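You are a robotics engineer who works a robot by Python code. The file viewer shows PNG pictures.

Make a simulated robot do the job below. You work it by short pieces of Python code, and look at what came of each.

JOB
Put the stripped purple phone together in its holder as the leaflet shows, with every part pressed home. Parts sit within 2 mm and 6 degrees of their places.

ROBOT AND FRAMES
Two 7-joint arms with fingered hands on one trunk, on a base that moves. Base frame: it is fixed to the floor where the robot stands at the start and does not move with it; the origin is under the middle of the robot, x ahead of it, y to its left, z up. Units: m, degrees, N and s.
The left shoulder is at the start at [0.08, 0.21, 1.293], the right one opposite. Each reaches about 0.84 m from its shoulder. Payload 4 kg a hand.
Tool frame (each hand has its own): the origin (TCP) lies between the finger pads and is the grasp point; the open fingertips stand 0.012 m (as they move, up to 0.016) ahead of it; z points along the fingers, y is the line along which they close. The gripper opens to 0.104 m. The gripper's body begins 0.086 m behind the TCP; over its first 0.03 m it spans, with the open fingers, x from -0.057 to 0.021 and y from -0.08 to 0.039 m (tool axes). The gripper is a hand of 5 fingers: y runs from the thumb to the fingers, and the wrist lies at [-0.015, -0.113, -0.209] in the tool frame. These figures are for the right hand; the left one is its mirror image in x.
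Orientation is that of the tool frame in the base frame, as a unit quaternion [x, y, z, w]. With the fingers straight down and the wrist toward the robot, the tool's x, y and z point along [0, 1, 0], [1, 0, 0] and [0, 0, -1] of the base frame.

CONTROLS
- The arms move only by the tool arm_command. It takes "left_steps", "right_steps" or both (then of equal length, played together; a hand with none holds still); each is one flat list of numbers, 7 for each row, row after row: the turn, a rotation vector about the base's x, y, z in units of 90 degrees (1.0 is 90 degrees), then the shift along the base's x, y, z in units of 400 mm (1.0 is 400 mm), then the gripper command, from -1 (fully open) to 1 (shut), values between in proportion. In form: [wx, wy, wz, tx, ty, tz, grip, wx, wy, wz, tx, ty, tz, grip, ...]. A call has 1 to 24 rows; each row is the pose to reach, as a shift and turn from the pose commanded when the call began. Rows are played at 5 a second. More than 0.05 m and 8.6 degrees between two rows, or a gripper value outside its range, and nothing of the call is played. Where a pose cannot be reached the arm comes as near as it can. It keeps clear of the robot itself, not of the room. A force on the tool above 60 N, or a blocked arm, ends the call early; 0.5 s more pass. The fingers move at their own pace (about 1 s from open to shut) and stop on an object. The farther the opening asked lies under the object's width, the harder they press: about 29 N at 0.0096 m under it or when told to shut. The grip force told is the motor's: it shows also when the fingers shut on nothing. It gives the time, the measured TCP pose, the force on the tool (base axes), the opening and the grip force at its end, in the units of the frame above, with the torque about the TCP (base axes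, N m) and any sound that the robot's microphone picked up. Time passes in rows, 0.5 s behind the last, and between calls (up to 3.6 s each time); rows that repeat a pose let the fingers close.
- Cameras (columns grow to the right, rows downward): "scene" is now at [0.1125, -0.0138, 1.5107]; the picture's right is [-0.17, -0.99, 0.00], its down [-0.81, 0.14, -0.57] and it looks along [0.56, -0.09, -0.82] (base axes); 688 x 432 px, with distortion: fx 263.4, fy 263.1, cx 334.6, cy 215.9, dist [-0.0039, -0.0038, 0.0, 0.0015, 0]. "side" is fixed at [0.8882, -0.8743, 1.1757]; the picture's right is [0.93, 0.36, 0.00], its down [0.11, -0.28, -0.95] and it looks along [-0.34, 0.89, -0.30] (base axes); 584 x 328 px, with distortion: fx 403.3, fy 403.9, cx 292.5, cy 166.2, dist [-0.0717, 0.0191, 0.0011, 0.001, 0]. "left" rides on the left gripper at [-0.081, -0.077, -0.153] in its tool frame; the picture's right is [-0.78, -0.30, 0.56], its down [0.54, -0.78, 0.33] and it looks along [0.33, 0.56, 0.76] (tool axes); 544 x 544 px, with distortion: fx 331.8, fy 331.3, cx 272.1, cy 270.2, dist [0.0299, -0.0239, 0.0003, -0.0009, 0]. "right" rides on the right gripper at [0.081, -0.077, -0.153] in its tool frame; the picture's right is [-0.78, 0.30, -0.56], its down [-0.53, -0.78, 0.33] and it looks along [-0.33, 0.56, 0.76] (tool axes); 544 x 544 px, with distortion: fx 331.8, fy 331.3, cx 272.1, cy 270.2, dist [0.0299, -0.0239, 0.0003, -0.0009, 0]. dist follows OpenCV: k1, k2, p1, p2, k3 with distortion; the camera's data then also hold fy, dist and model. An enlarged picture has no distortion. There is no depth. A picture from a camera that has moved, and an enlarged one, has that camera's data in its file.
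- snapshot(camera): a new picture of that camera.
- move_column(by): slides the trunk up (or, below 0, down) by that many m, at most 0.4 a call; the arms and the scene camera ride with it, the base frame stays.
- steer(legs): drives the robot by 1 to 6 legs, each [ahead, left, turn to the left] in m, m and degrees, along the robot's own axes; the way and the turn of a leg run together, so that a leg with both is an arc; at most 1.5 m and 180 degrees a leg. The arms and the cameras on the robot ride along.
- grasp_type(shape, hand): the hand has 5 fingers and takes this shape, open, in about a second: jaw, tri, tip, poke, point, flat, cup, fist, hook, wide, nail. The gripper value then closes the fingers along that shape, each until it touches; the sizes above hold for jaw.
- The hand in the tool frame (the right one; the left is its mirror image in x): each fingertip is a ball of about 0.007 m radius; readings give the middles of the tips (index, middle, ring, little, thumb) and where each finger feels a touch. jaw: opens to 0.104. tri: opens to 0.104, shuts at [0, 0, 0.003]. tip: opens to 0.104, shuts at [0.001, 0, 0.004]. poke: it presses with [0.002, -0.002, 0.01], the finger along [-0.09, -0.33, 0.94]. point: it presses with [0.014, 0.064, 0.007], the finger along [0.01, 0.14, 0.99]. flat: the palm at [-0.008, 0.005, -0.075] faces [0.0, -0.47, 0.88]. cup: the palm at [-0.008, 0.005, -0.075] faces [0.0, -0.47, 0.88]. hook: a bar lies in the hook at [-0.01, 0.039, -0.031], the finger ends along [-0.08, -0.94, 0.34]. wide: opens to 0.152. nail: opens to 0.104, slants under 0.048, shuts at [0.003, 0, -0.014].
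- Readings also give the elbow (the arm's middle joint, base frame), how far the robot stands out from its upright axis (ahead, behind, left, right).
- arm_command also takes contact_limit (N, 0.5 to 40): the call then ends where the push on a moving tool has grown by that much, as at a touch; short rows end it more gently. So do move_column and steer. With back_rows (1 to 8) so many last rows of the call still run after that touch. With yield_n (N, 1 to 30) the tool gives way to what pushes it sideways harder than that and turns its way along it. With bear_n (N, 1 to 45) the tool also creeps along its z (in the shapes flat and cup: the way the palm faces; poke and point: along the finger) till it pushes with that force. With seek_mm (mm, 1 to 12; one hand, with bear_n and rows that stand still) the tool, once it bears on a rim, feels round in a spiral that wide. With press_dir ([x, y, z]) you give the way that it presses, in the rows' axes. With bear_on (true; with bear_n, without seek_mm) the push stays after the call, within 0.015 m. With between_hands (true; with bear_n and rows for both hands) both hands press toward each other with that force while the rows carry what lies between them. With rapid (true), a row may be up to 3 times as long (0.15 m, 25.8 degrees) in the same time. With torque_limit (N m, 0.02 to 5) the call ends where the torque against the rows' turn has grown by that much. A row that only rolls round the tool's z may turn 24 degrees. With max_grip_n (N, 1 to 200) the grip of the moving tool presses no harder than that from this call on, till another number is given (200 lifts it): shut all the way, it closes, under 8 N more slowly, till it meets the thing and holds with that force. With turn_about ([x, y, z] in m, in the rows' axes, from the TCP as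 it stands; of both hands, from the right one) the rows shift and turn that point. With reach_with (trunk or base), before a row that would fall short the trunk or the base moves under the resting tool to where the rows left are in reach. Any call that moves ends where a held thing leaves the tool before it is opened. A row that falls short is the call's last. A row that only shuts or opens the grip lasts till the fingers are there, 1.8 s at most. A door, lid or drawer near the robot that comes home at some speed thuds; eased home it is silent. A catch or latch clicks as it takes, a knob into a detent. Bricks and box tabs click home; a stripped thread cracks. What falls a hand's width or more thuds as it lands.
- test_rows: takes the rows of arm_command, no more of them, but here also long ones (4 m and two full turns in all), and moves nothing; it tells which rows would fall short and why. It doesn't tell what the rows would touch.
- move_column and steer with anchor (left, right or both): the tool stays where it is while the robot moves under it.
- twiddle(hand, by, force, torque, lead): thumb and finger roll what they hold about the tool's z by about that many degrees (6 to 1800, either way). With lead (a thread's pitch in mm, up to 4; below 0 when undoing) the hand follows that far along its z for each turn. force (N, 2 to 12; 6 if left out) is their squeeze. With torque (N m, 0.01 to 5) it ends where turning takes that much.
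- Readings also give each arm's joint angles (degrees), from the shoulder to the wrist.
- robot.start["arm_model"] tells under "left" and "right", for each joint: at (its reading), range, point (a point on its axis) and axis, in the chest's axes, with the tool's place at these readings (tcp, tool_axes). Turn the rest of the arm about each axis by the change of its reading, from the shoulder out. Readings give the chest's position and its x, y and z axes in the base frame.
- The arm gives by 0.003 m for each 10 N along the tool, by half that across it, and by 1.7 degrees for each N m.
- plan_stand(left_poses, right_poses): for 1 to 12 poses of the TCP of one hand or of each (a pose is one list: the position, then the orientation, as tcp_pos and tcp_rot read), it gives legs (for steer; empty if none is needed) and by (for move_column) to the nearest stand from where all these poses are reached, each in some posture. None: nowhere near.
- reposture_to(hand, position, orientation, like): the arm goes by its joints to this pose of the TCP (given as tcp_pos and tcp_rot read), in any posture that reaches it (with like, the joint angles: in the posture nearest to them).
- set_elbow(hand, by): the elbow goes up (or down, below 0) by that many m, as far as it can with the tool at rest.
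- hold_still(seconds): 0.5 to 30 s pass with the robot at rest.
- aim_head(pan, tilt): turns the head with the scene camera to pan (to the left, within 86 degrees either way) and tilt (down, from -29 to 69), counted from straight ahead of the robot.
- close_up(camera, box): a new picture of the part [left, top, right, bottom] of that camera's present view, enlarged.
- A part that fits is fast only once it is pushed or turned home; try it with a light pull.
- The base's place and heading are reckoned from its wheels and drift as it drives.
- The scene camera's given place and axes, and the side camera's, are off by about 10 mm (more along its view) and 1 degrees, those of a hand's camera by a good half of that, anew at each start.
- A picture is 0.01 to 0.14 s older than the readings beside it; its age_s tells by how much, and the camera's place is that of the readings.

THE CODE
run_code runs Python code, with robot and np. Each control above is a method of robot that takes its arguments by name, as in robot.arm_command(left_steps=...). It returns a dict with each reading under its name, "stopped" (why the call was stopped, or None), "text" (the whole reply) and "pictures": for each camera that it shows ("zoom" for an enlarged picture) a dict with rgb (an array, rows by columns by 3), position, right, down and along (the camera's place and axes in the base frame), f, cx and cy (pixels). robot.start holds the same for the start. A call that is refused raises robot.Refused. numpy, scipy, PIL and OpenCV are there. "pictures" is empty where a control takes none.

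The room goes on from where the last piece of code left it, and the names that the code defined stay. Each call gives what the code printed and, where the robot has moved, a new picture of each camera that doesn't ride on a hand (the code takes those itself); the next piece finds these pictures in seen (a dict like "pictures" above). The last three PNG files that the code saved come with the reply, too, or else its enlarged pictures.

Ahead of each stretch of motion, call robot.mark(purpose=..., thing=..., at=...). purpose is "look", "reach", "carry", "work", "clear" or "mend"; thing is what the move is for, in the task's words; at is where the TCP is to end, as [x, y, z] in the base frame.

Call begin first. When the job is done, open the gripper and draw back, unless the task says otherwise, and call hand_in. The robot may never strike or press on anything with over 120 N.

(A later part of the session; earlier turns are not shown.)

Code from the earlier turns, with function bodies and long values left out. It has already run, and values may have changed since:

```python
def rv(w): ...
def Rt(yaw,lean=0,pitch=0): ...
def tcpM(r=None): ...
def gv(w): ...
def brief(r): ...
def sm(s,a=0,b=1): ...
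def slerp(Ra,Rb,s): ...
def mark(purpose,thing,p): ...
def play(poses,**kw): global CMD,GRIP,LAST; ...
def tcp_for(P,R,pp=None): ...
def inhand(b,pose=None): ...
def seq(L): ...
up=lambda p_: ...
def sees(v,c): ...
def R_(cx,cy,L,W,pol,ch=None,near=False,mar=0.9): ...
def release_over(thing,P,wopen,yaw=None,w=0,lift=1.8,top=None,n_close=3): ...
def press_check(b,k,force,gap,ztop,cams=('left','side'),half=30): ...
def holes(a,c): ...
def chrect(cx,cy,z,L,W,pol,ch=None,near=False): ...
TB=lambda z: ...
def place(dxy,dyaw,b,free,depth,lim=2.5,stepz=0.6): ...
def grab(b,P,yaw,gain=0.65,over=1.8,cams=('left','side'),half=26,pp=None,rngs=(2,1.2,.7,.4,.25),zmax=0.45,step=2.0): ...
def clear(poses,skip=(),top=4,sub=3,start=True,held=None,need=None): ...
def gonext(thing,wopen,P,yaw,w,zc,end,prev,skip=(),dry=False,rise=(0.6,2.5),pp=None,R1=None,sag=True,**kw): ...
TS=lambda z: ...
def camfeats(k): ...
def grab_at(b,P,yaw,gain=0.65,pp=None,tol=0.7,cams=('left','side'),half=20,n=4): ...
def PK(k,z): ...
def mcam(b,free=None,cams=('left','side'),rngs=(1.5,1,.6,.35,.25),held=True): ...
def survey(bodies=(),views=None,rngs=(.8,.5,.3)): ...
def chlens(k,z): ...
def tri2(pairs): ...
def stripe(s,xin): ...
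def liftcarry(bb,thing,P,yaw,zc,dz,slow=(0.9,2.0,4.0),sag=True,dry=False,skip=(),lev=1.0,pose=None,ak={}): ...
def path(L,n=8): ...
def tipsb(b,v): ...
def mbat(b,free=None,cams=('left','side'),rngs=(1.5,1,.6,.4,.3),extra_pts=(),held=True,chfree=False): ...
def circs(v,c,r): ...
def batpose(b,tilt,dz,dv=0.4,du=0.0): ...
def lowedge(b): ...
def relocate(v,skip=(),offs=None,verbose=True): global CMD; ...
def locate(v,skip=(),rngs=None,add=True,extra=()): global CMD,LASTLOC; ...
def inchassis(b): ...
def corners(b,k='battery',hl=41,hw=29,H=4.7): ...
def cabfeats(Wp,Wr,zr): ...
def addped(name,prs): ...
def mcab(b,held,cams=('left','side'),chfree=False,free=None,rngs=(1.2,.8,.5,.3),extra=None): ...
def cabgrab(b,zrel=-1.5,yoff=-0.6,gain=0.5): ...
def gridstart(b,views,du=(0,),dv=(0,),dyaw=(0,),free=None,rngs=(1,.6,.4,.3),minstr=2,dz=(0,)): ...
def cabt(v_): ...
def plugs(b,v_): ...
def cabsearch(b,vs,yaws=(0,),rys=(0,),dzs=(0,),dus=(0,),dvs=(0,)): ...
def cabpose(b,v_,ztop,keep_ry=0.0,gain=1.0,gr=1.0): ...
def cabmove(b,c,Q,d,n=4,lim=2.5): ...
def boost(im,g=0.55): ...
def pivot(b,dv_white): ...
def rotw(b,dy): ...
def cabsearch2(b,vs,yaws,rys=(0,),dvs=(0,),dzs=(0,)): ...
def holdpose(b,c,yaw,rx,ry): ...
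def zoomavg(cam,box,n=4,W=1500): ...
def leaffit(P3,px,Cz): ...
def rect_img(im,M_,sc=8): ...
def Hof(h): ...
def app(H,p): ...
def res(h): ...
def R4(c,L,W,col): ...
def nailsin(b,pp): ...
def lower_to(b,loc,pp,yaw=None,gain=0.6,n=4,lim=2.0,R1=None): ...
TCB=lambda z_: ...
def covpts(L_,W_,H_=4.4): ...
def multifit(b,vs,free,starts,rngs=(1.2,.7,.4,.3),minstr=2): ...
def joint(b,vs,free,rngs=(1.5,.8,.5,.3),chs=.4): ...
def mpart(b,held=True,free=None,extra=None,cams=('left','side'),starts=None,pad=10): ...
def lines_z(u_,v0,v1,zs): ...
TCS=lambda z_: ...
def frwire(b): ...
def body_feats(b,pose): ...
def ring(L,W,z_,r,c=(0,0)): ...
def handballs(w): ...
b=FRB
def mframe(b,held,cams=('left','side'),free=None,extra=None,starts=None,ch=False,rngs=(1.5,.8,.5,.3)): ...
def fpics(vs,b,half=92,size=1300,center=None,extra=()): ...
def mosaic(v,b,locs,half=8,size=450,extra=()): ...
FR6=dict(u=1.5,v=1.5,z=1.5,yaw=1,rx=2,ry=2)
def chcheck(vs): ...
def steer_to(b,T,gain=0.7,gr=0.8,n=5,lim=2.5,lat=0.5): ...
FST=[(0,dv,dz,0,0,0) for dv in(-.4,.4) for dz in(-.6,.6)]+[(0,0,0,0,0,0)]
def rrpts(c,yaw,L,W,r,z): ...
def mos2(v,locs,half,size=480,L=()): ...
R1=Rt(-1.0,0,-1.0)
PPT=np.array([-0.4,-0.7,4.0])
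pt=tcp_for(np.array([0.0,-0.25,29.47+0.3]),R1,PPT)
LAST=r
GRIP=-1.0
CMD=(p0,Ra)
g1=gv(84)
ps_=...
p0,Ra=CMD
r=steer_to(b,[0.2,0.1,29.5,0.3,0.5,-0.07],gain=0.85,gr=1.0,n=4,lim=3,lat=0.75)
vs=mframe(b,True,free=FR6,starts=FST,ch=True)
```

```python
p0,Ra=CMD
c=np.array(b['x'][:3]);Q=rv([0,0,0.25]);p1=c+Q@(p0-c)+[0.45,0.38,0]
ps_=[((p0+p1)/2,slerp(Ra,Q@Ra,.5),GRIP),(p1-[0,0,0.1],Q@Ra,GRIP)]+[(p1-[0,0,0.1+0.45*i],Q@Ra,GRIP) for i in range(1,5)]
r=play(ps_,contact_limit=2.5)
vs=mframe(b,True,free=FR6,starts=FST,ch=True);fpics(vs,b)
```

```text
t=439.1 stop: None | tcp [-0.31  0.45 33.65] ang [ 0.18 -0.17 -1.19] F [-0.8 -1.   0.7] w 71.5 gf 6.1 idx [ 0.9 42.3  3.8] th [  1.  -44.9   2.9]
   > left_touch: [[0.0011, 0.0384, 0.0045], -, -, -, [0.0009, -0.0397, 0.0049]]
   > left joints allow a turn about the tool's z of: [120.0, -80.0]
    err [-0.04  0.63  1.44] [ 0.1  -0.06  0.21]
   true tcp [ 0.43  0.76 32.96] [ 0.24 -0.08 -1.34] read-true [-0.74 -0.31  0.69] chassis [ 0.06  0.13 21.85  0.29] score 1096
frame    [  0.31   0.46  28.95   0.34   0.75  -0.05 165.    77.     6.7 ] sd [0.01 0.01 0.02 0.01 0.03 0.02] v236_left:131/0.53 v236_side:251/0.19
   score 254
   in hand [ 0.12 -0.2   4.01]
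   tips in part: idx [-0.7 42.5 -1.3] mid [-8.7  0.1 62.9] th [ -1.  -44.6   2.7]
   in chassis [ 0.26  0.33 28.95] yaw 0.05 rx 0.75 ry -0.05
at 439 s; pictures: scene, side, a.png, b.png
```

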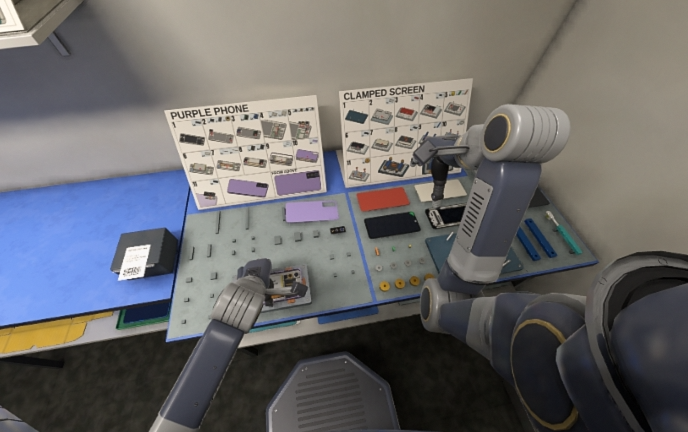

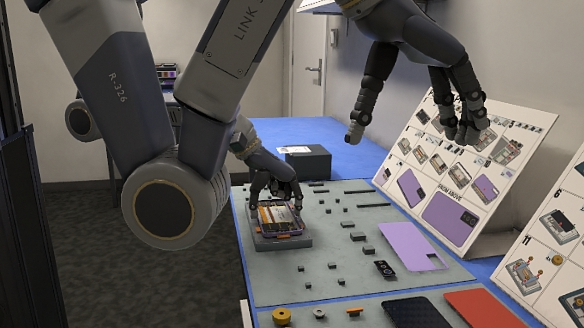

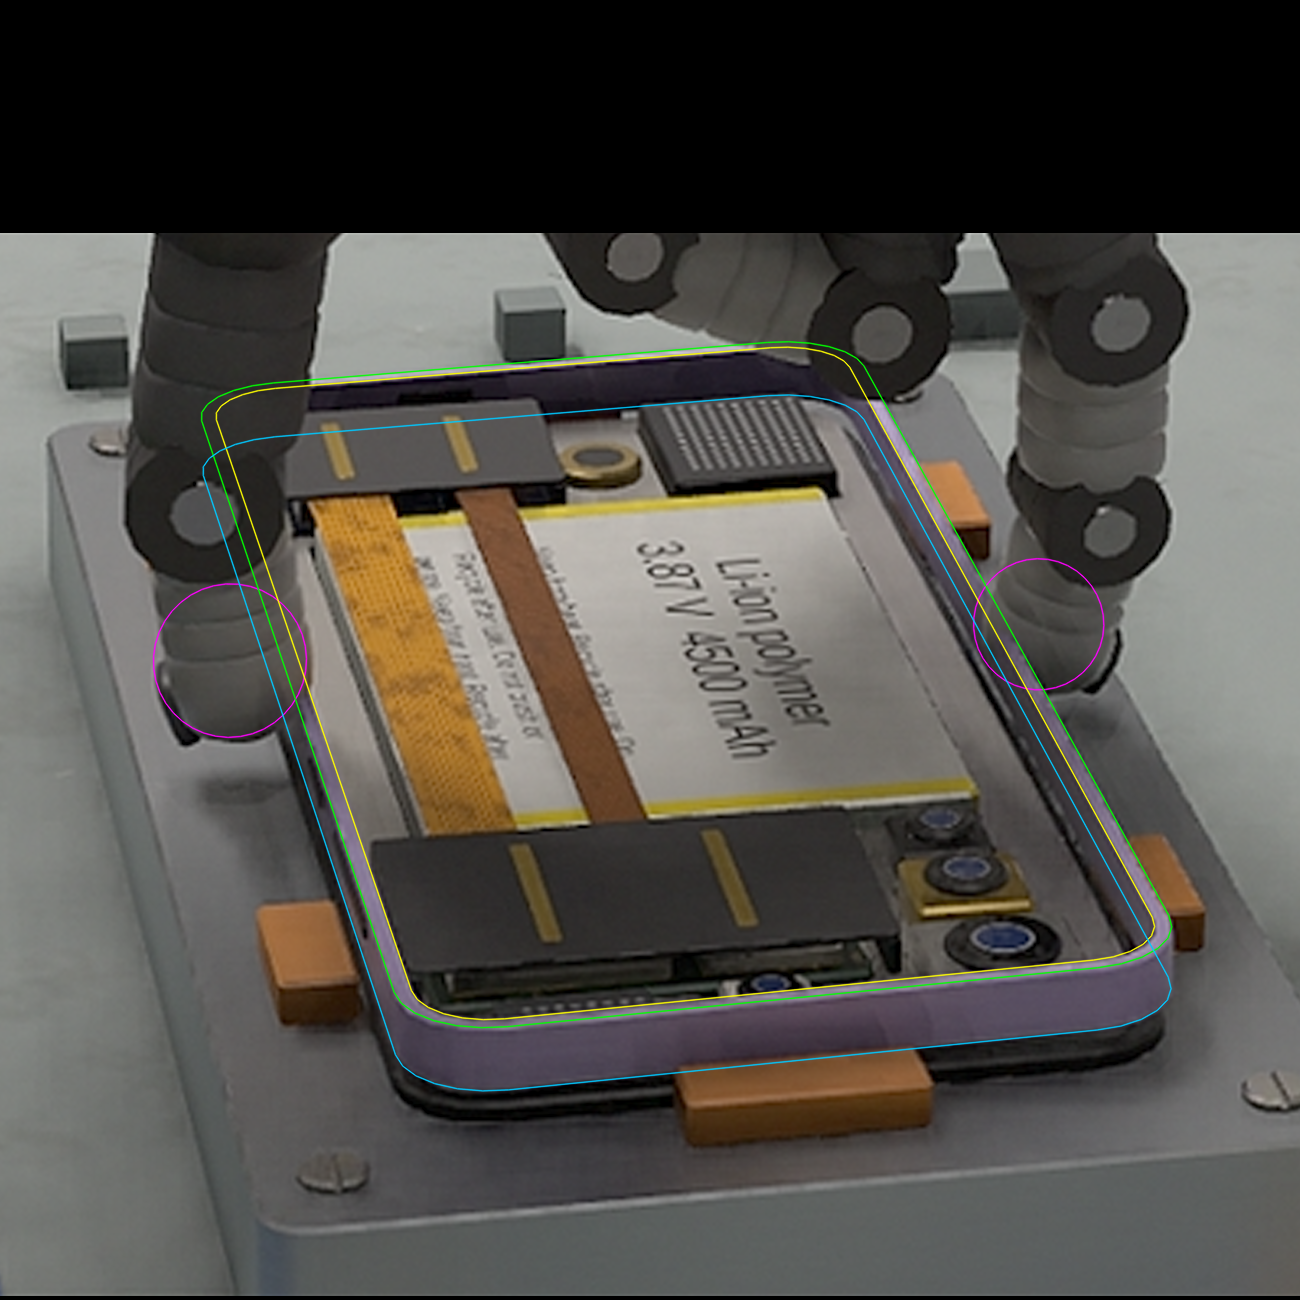

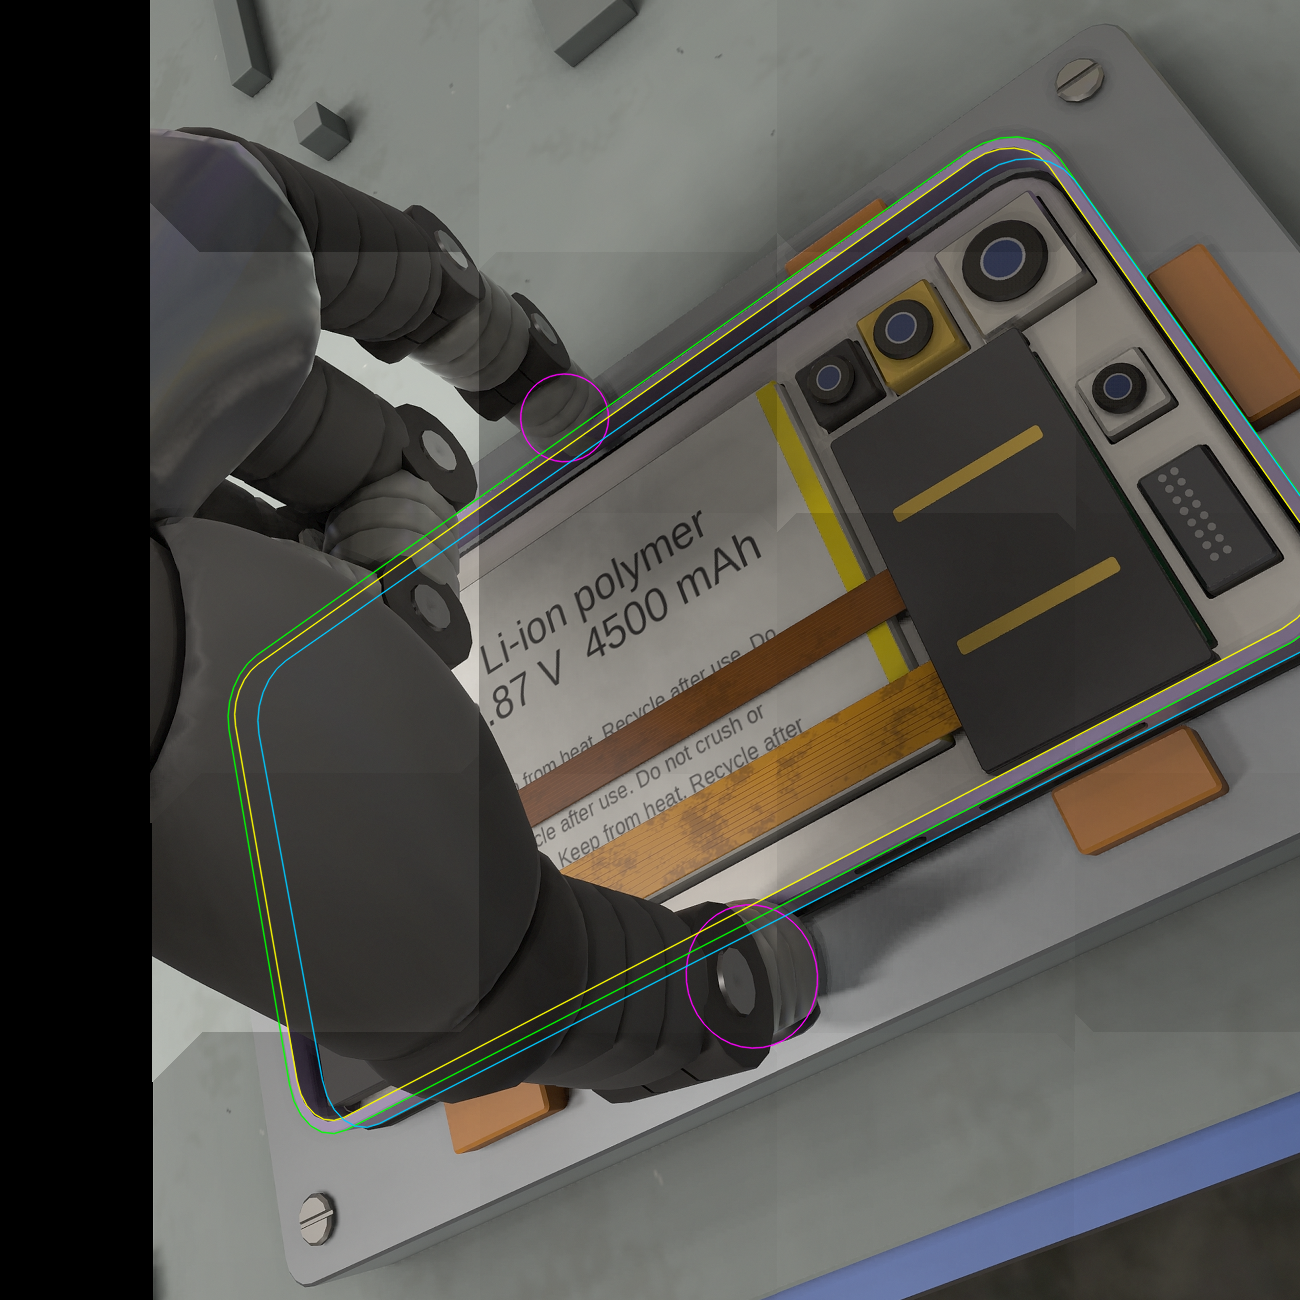

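```python
p0,Ra=CMD
c=np.array(b['x'][:3]);Q=rv([0,0,-0.12]);p1=c+Q@(p0-c)+[0.0,-0.36,0]
ps_=[((p0+p1)/2-[0,0,0.15],slerp(Ra,Q@Ra,.5),GRIP),(p1-[0,0,0.3],Q@Ra,GRIP)]+[(p1-[0,0,0.3+0.35*i],Q@Ra,GRIP) for i in range(1,3)]
r=play(ps_,contact_limit=4)
vs=mframe(b,True,free=FR6,starts=FST,ch=True);fpics(vs,b)
```

```text
t=440.1 stop: None | tcp [ 0.05  0.45 32.95] ang [ 0.18 -0.17 -1.19] F [-0.6  0.3  2.3] w 71.5 gf 5.8 idx [ 0.9 42.3  3.8] th [  1.  -44.9   2.9]
   > left_touch: [[0.0008, 0.0386, 0.0038], -, -, -, [0.0006, -0.0391, 0.0036]]
   > left joints allow a turn about the tool's z of: [120.0, -80.0]
    err [-0.38  0.05  0.99] [ 0.16 -0.09  0.07]
   true tcp [ 0.46  0.67 32.37] [ 0.23 -0.08 -1.31] read-true [-0.42 -0.22  0.59] chassis [ 0.08  0.13 21.85  0.27] score 1087
frame    [  0.32   0.44  28.89   0.35   0.73  -0.05 165.    77.     6.7 ] sd [0.01 0.01 0.02 0.01 0.03 0.02] v237_left:145/0.50 v237_side:238/0.20
   score 242
   in hand [ 0.15 -0.14  3.48]
   tips in part: idx [-0.7 42.4 -1.8] mid [-8.7 -0.  62.4] th [ -0.9 -44.7   2.2]
   in chassis [ 0.24  0.32 28.89] yaw 0.08 rx 0.73 ry -0.05
at 440 s; pictures: scene, side, a.png, b.png
```

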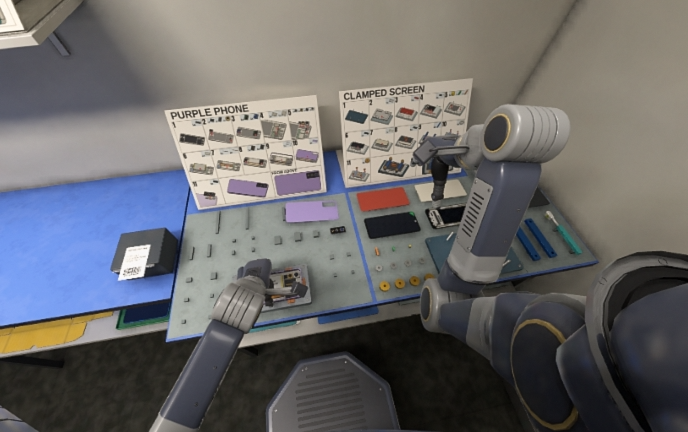

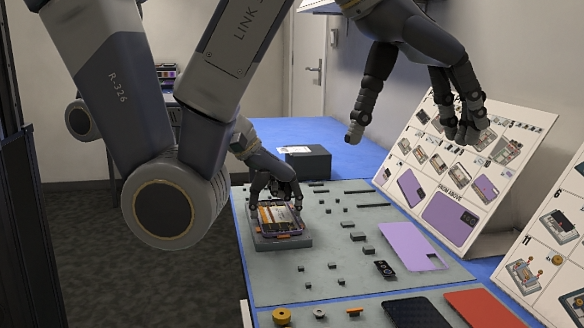

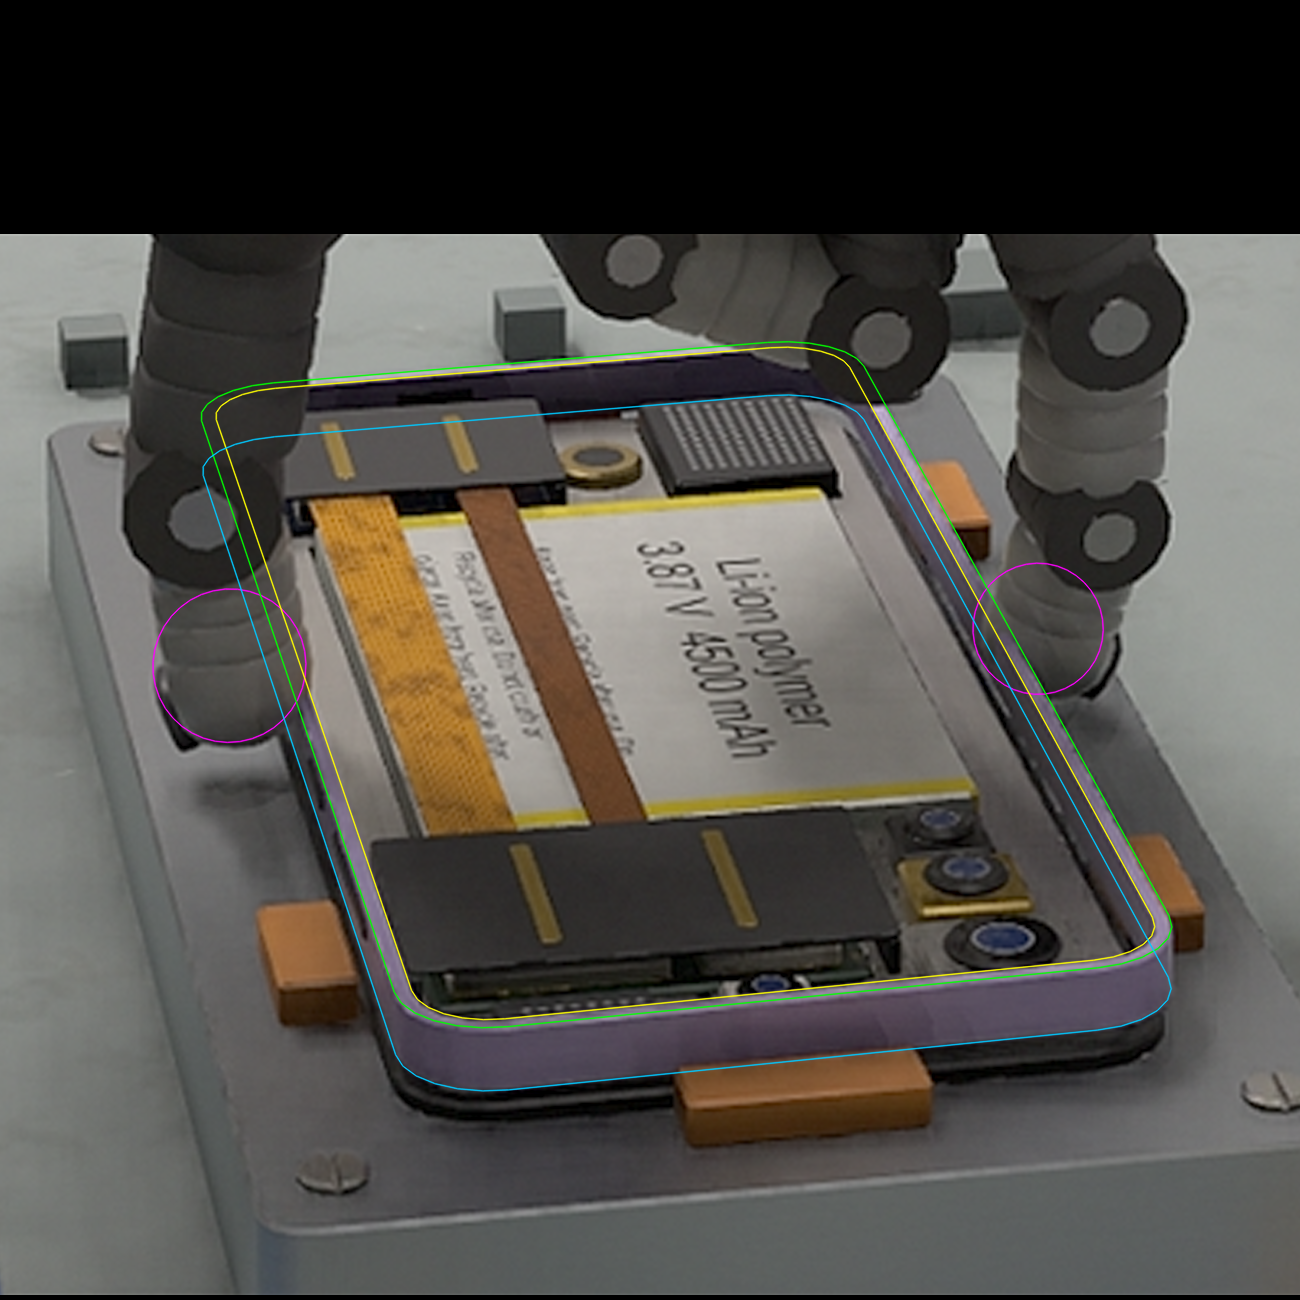

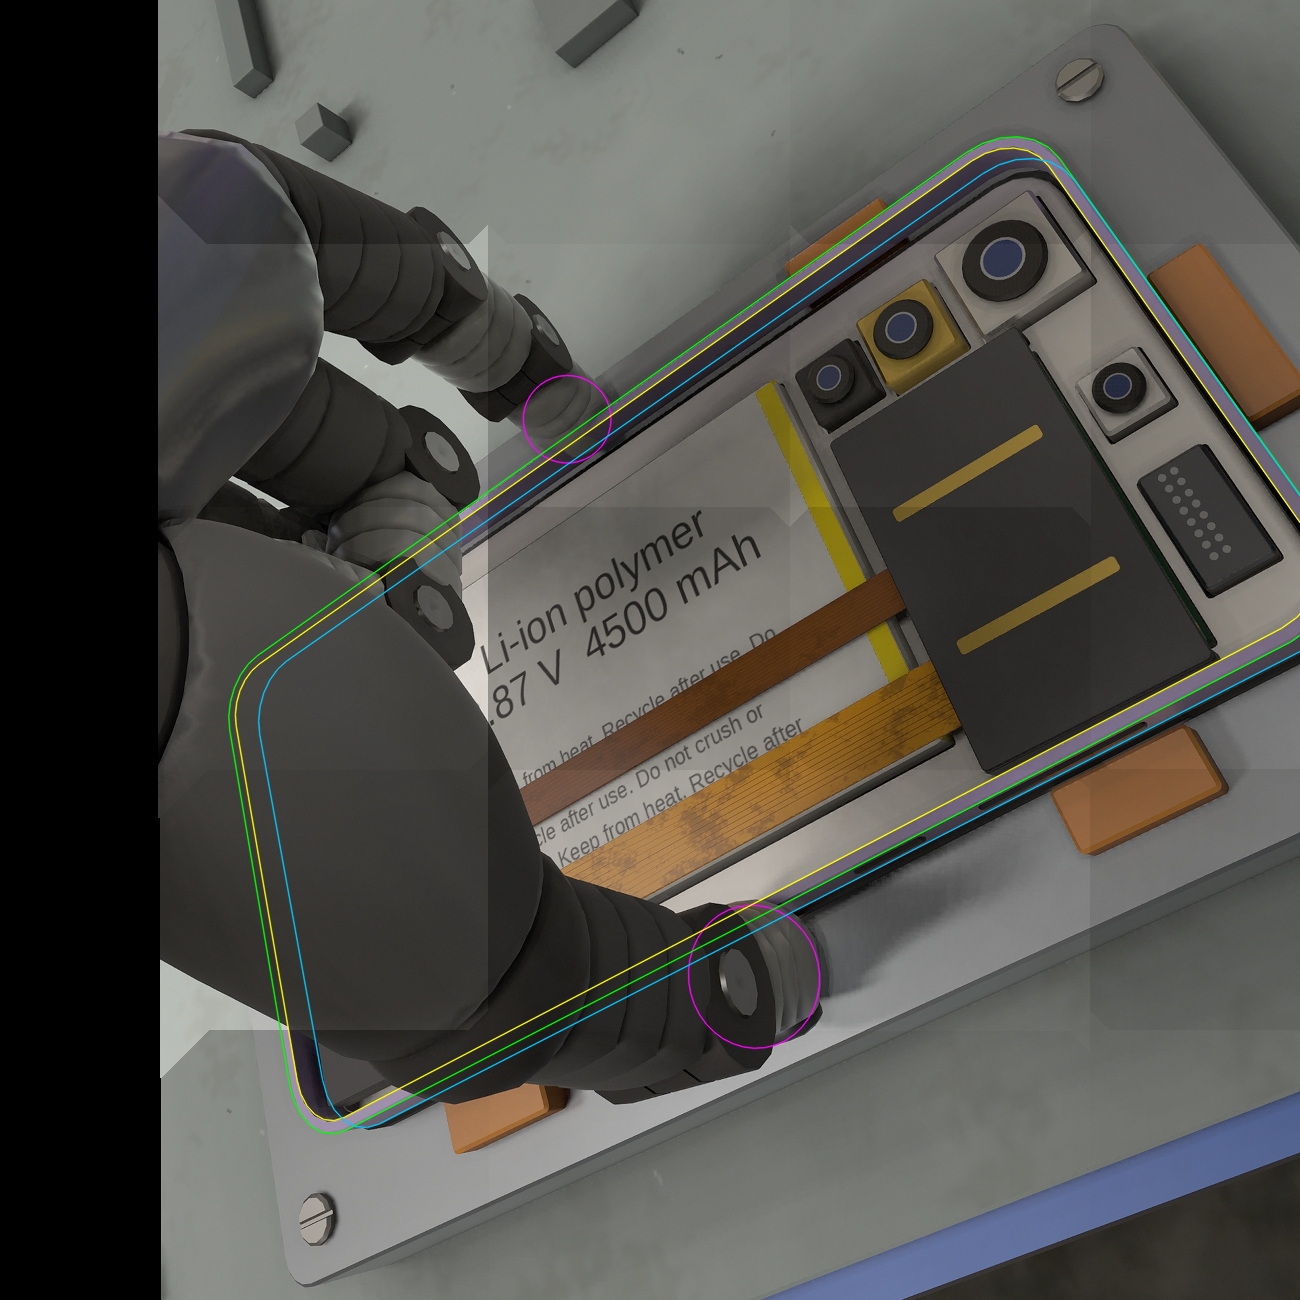

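```python
p0,Ra=CMD
c=np.array(b['x'][:3])
ps_=[]
for i in range(1,5):
    Q=rv([0,0,-0.15*i/4]);ps_.append((c+Q@(p0-c)+[0,-0.7*i/4,0],Q@Ra,GRIP))
r=play(ps_,contact_limit=4)
vs=mframe(b,True,free=FR6,starts=FST,ch=True);fpics(vs,b)
```

```text
t=441.1 stop: None | tcp [ 0.41 -0.63 31.45] ang [ 0.18 -0.12 -1.34] F [-0.9  1.1  1.6] w 71.3 gf 5.9 idx [ 0.9 42.3  3.8] th [  1.  -44.9   2.9]
   > left_touch: [[0.0009, 0.0389, 0.0037], -, -, -, [0.0011, -0.0378, 0.0045]]
   > left joints allow a turn about the tool's z of: [120.0, -80.0]
    err [-0.06 -0.6  -0.92] [-0.03 -0.04  0.1 ]
   true tcp [ 0.37 -0.38 31.49] [ 0.2  -0.09 -1.41] read-true [ 0.04 -0.25 -0.04] chassis [ 0.04  0.12 21.85  0.27] score 1010
frame    [  0.34  -0.22  27.99   0.21   0.06  -0.04 165.    77.     6.7 ] sd [0.01 0.01 0.02 0.01 0.03 0.02] v238_left:125/0.53 v238_side:236/0.19
   score 235
   in hand [0.04 0.25 3.5 ]
   tips in part: idx [-0.9 42.  -1.4] mid [-8.8 -1.1 62.4] th [ -1.  -45.1   1.8]
   in chassis [ 0.29 -0.34 27.99] yaw -0.06 rx 0.06 ry -0.04
at 441 s; pictures: scene, side, a.png, b.png
```

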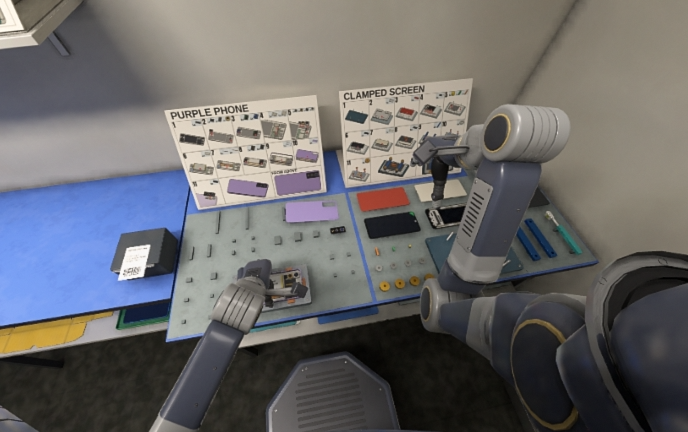

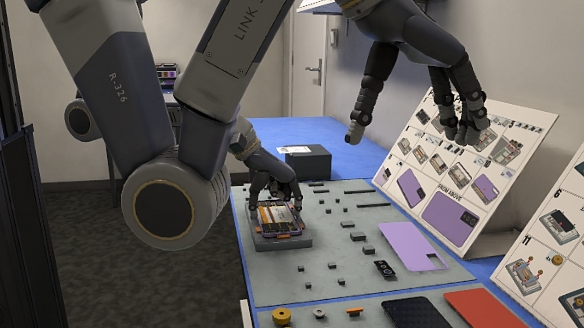

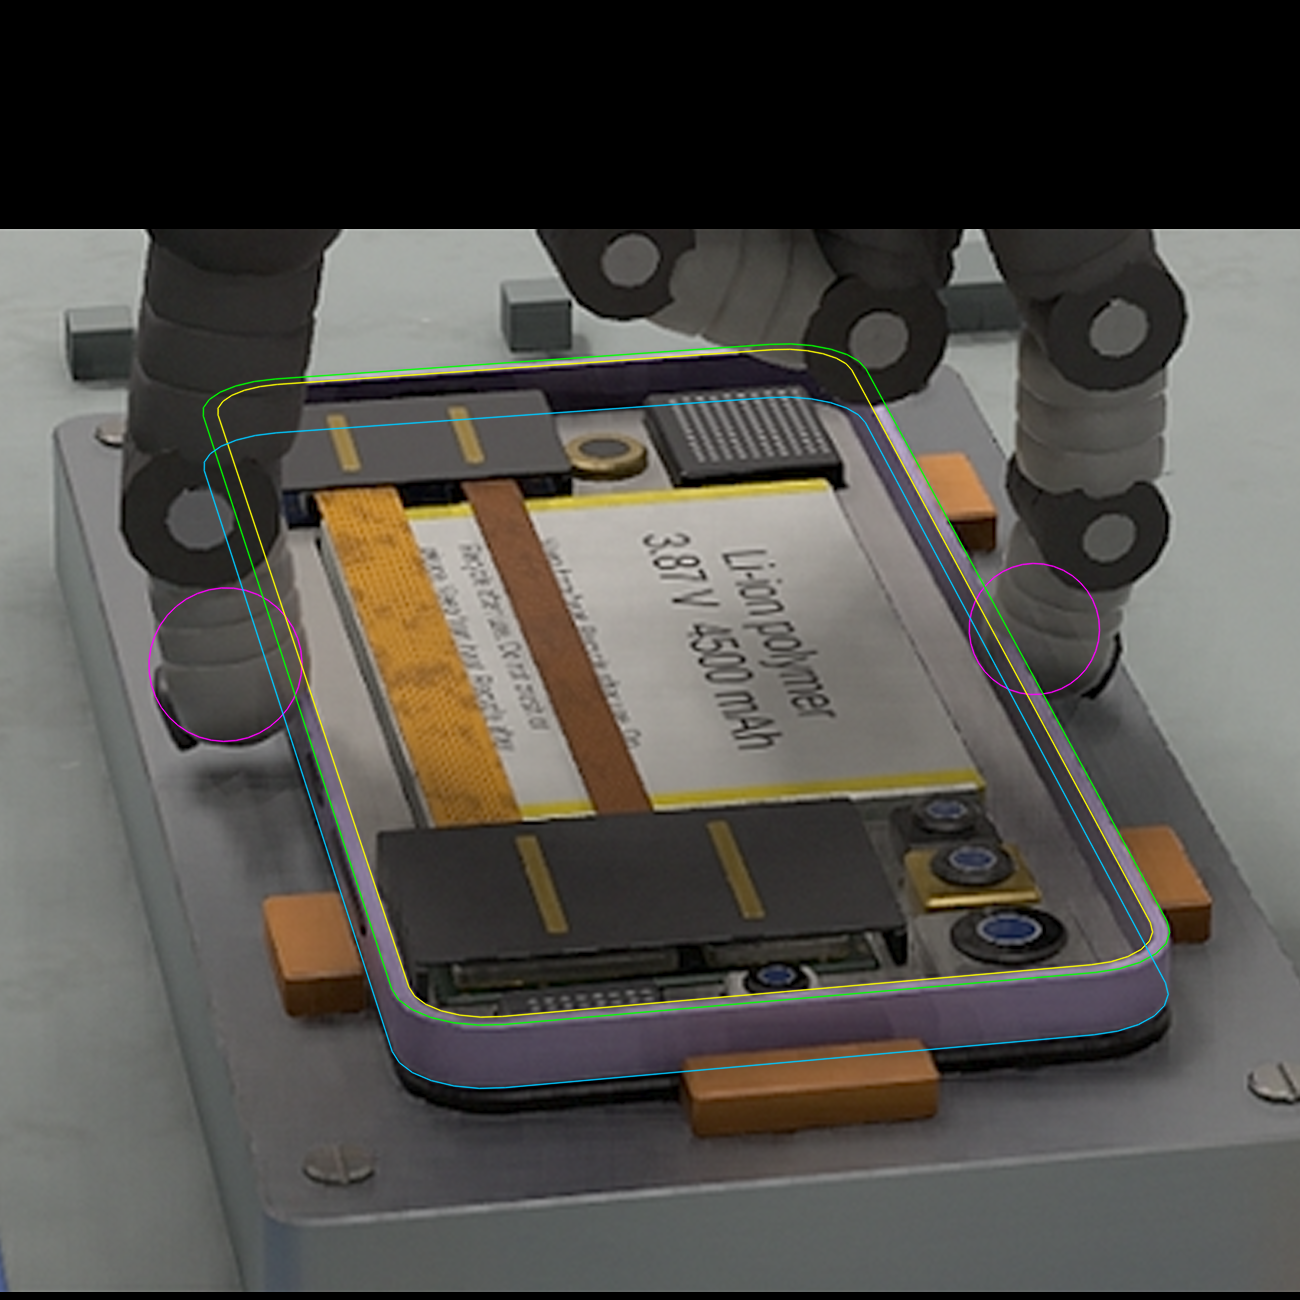

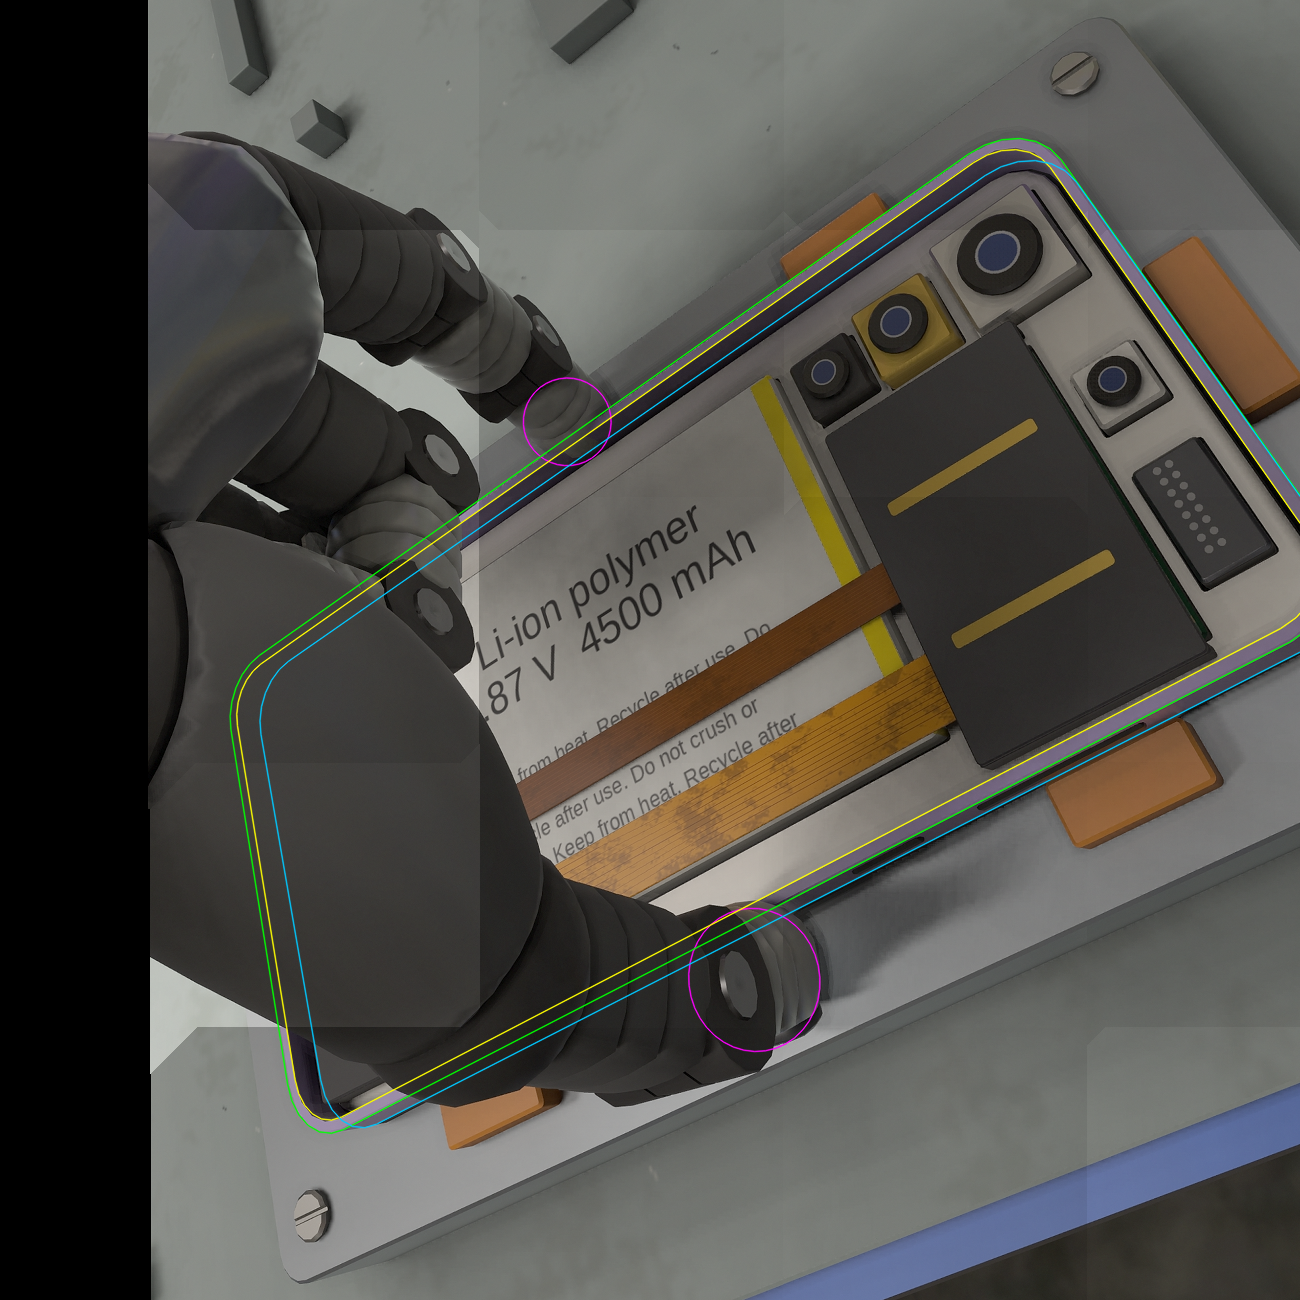

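```python
p0,Ra=CMD
PPB=np.array([0.3,-0.8,12.0])
R1=Rt(0.2,0,-1.0)
pt=tcp_for(np.array([0.3,-0.1,28.0+2.5]),R1,PPB);print(pt)
mark('work','purple frame',pt-[0,0,3.6])
g1=gv(86);g2=gv(64)
r=play([(p0+[0,0.3,0.5],Ra,GRIP),(p0+[0,0.3,0.5],Ra,g1),(p0+[0,0.3,0.5],Ra,g1)])
if r['left_gripper_width']>0.081 and r['left_gripper_force']<1:
    p1=p0+[0,0.3,0.5];CMD=(p1,Ra)
    ps_=[(p1+[0,0,3],Ra,g1),(np.r_[pt[:2],p1[2]+8],slerp(Ra,R1,.5),g1),(pt+[0,0,0.5],R1,g1),(pt+[0,0,0.5],R1,gv(75)),(pt,R1,g2)]
    r=play(ps_)
b.pop('hold',None)
vs=mframe(b,False,free=FR6,starts=FST,ch=True);fpics(vs,b)
```

```text
[ 0.5965  0.9103 42.4842]
t=443.0 stop: None | tcp [ 0.82 -0.91 31.05] ang [-0.38 -0.08 -1.5 ] F [-0.1 -0.4  0.1] w 84.2 gf 0.1 idx [ 0.4 49.5  4.1] th [  0.1 -51.1   3.4]
   > left_mean force: [-0.31, 0.0, -0.12]
   > left joints allow a turn about the tool's z of: [120.0, -80.0]
    err [ 0.45 -0.82 -0.94] [-0.09  0.01 -0.59]
t=445.6 stop: None | tcp [-0.24  0.03 42.65] ang [-0.23 -0.17 -0.93] F [-0.1  0.3  0.2] w 63.9 gf 0.0 idx [-0.3 37.2  4.5] th [ -0.1 -39.5   2.5]
   > left joints allow a turn about the tool's z of: [120.0, -80.0]
    err [-0.83 -0.88  0.17] [ 0.07 -0.17 -0.43]
   true tcp [ 0.48  1.21 42.46] [-0.23 -0.13 -1.02] read-true [-0.71 -1.18  0.19] chassis [ 0.04  0.12 21.85  0.29] score 1019
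frame    [  0.31  -0.2   28.14   0.18  -0.    -0.03 165.    77.     6.7 ] sd [0.01 0.01 0.03 0.01 0.03 0.02] v239_left:146/0.51 v239_side:240/0.21
   score 236
   tips in part: idx [ 0.8 38.5  9.2] mid [-9.  -1.8 62.4] th [ -0.  -38.1  12.5]
   in chassis [ 0.28 -0.32 28.14] yaw -0.11 rx -0.00 ry -0.03
at 446 s; pictures: scene, side, a.png, b.png
```

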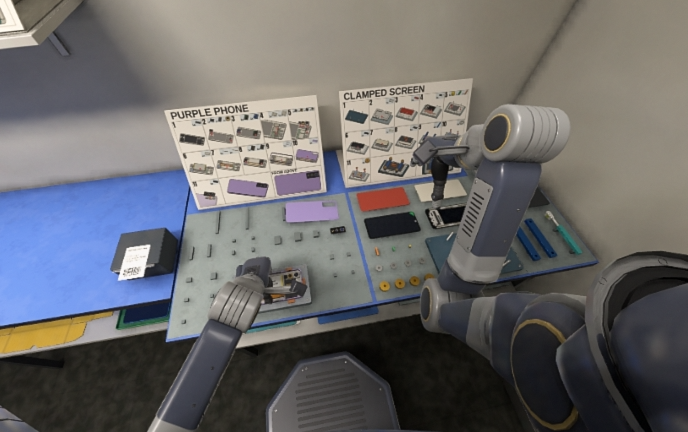

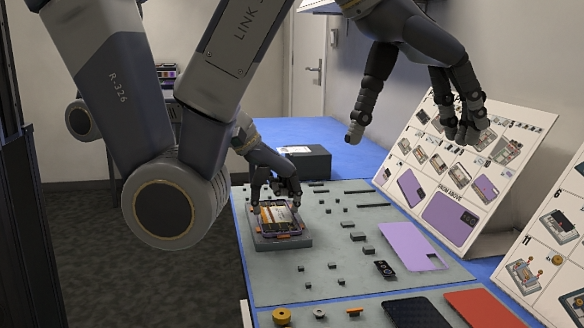

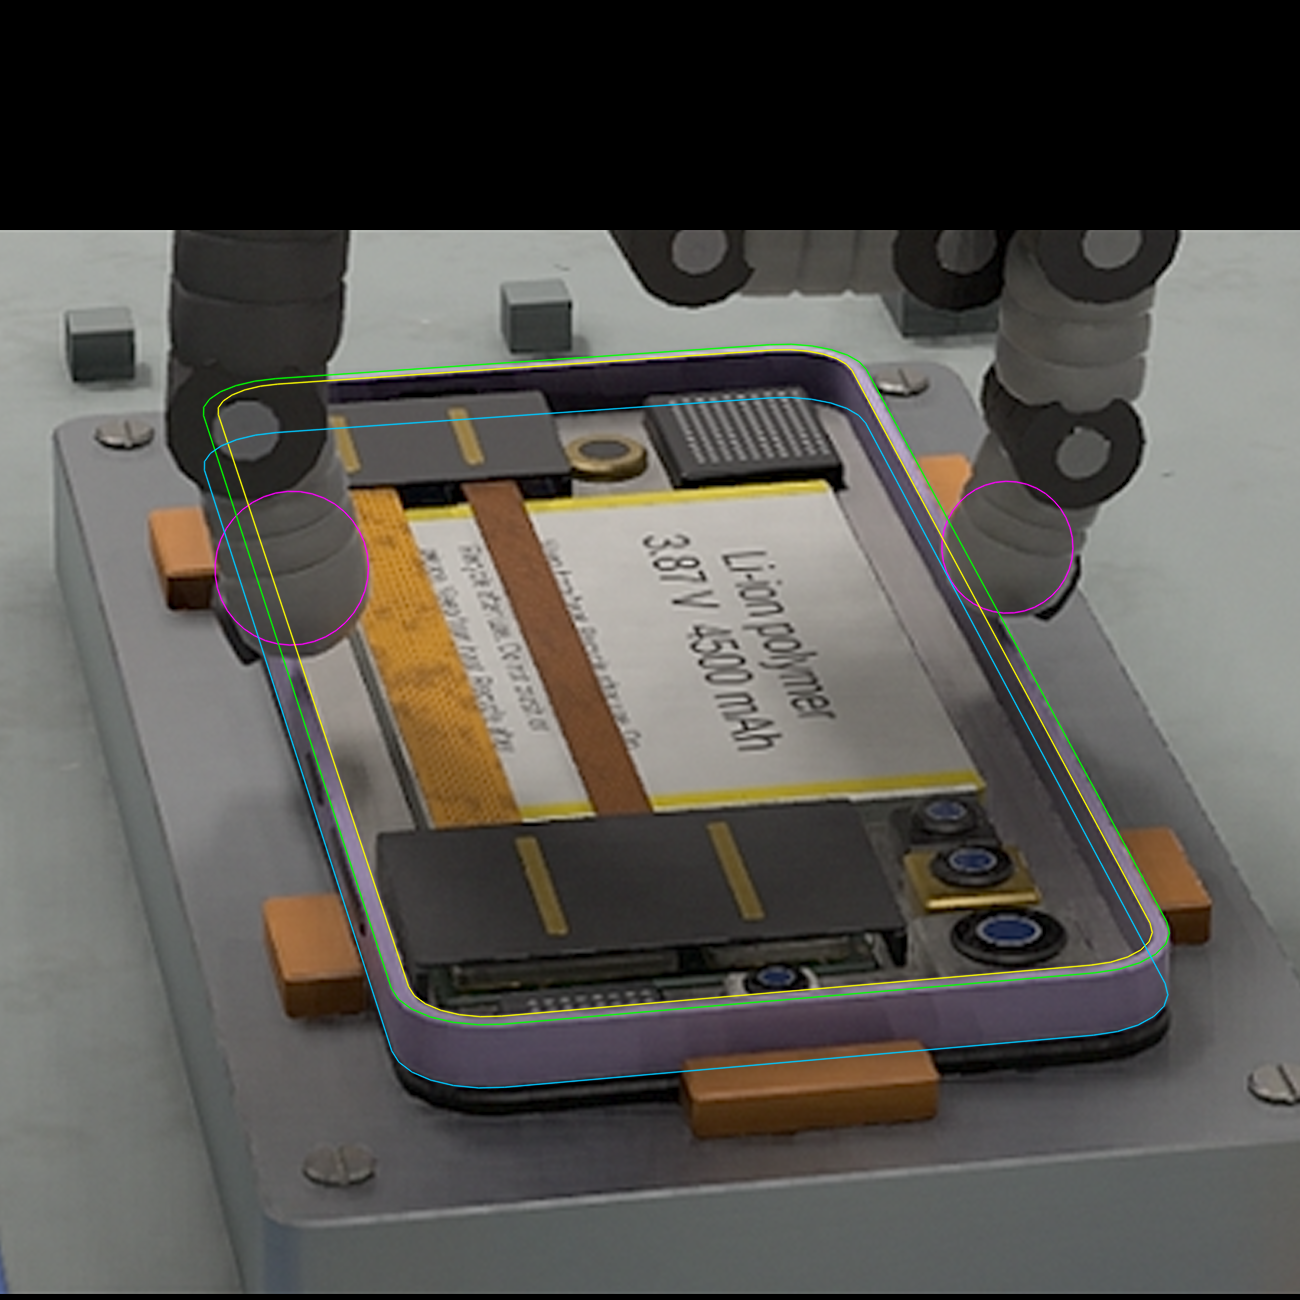

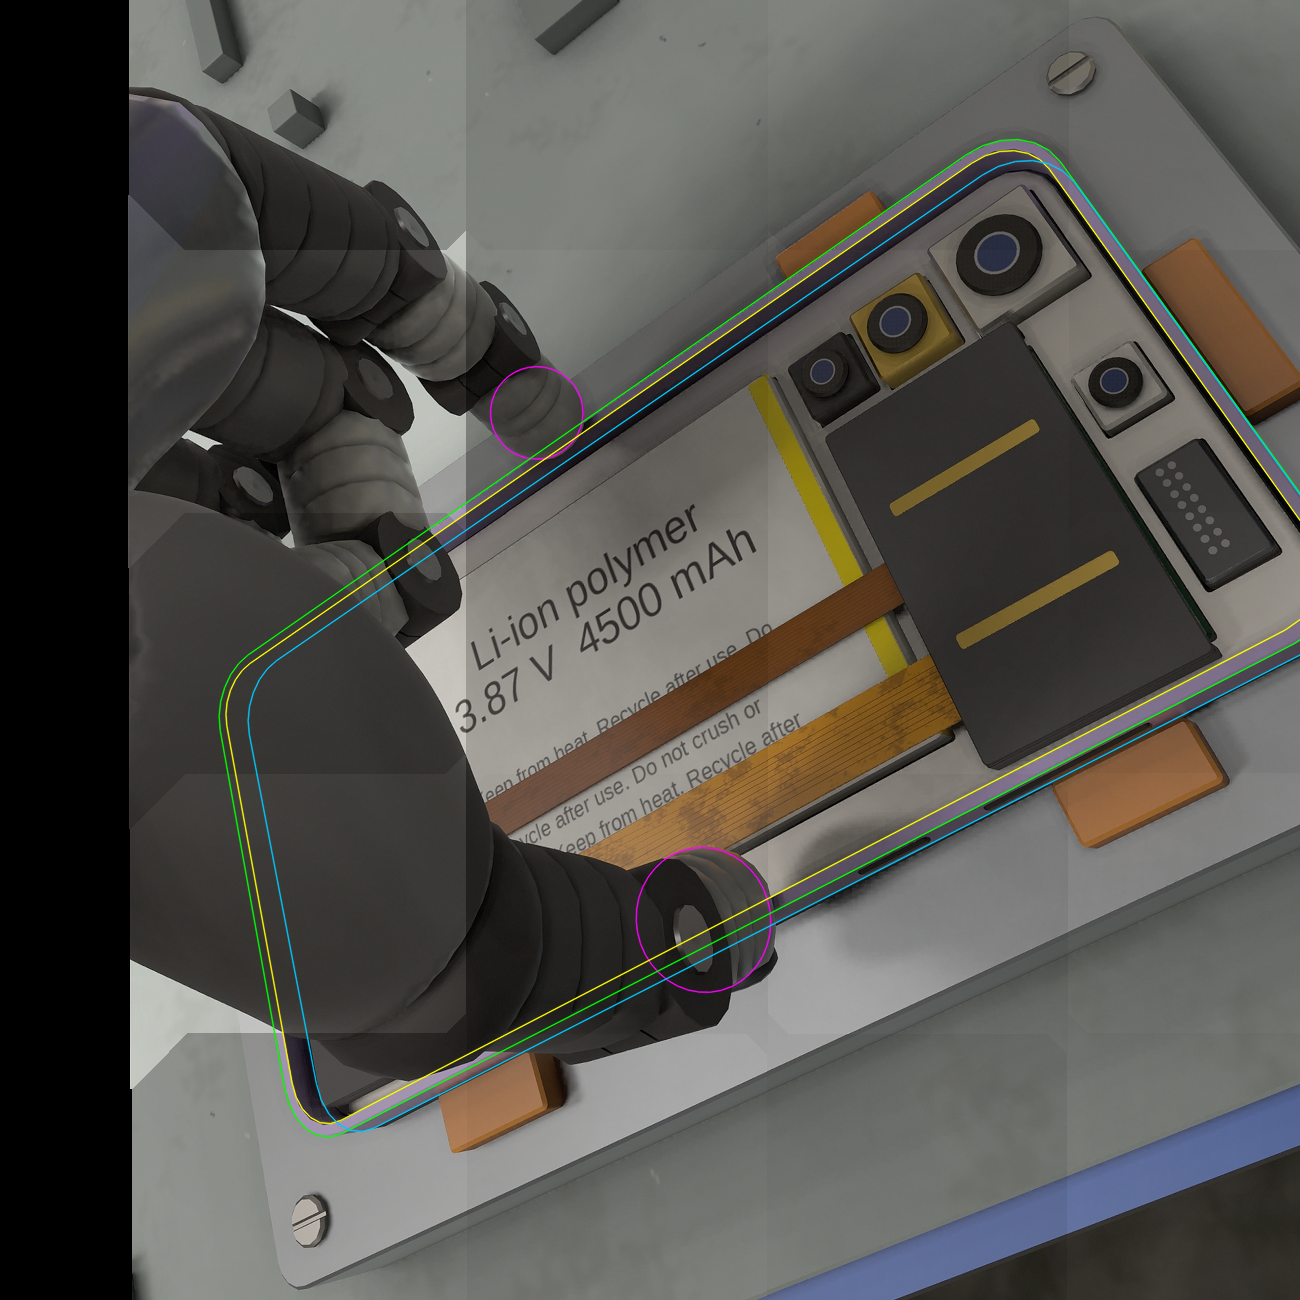

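```python
p0,Ra=CMD
c=np.array([0.3,-0.1,30.5]);Q=rv([0.6,0,0]);p1=c+Q@(p0-c);R1=Q@Ra
ps_=[(p1-[0,0,1.6*i],R1,GRIP) for i in range(1,10)]
r=play(ps_,contact_limit=16)
b['x'][2]=27.3
vs=mframe(b,False,free=FR6,starts=FST,ch=True);fpics(vs,b)
```

```text
t=448.2 stop: stopped in row 9 (left hand): the force on the tool changed by as much as was asked; the commanded pose now lies on the row's line, as far along as the tool got | tcp [ 1.24  3.5  37.35] ang [-0.07  0.17 -0.07] F [-0.2  0.   2.9] w 58.1 gf 0.8 idx [ 0.  34.   3.4] th [  1.3 -39.7   3.3]
   > left_touch: [[-0.0001, 0.034, 0.0102], -, -, -, [0.0024, -0.0412, 0.0112]]
   > left joints allow a turn about the tool's z of: [120.0, -80.0]
   > heard: snap
   > stopped in row 9 (left hand): the force on the tool changed by as much as was asked; the commanded pose now lies on the row's line, as far along as the tool got
    err [0.77 2.41 9.28] [0.36 0.29 0.16]
   true tcp [ 1.33  3.21 37.94] [-0.08  0.14 -0.14] read-true [-0.09  0.29 -0.58] chassis [ 0.11  0.22 21.85  0.24] score 989
frame    [  0.18   0.11  26.93   0.14  -0.07  -0.05 165.    77.     6.7 ] sd [0.01 0.01 0.02 0.01 0.03 0.02] v240_left:124/0.57 v240_side:215/0.19
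   score 216
   tips in part: idx [ 1.3 37.1  7.6] mid [-7.9 -0.9 59.2] th [ -0.3 -36.6   7.8]
   in chassis [ 0.06 -0.11 26.93] yaw -0.09 rx -0.07 ry -0.05
at 448 s; pictures: scene, side, a.png, b.png
```

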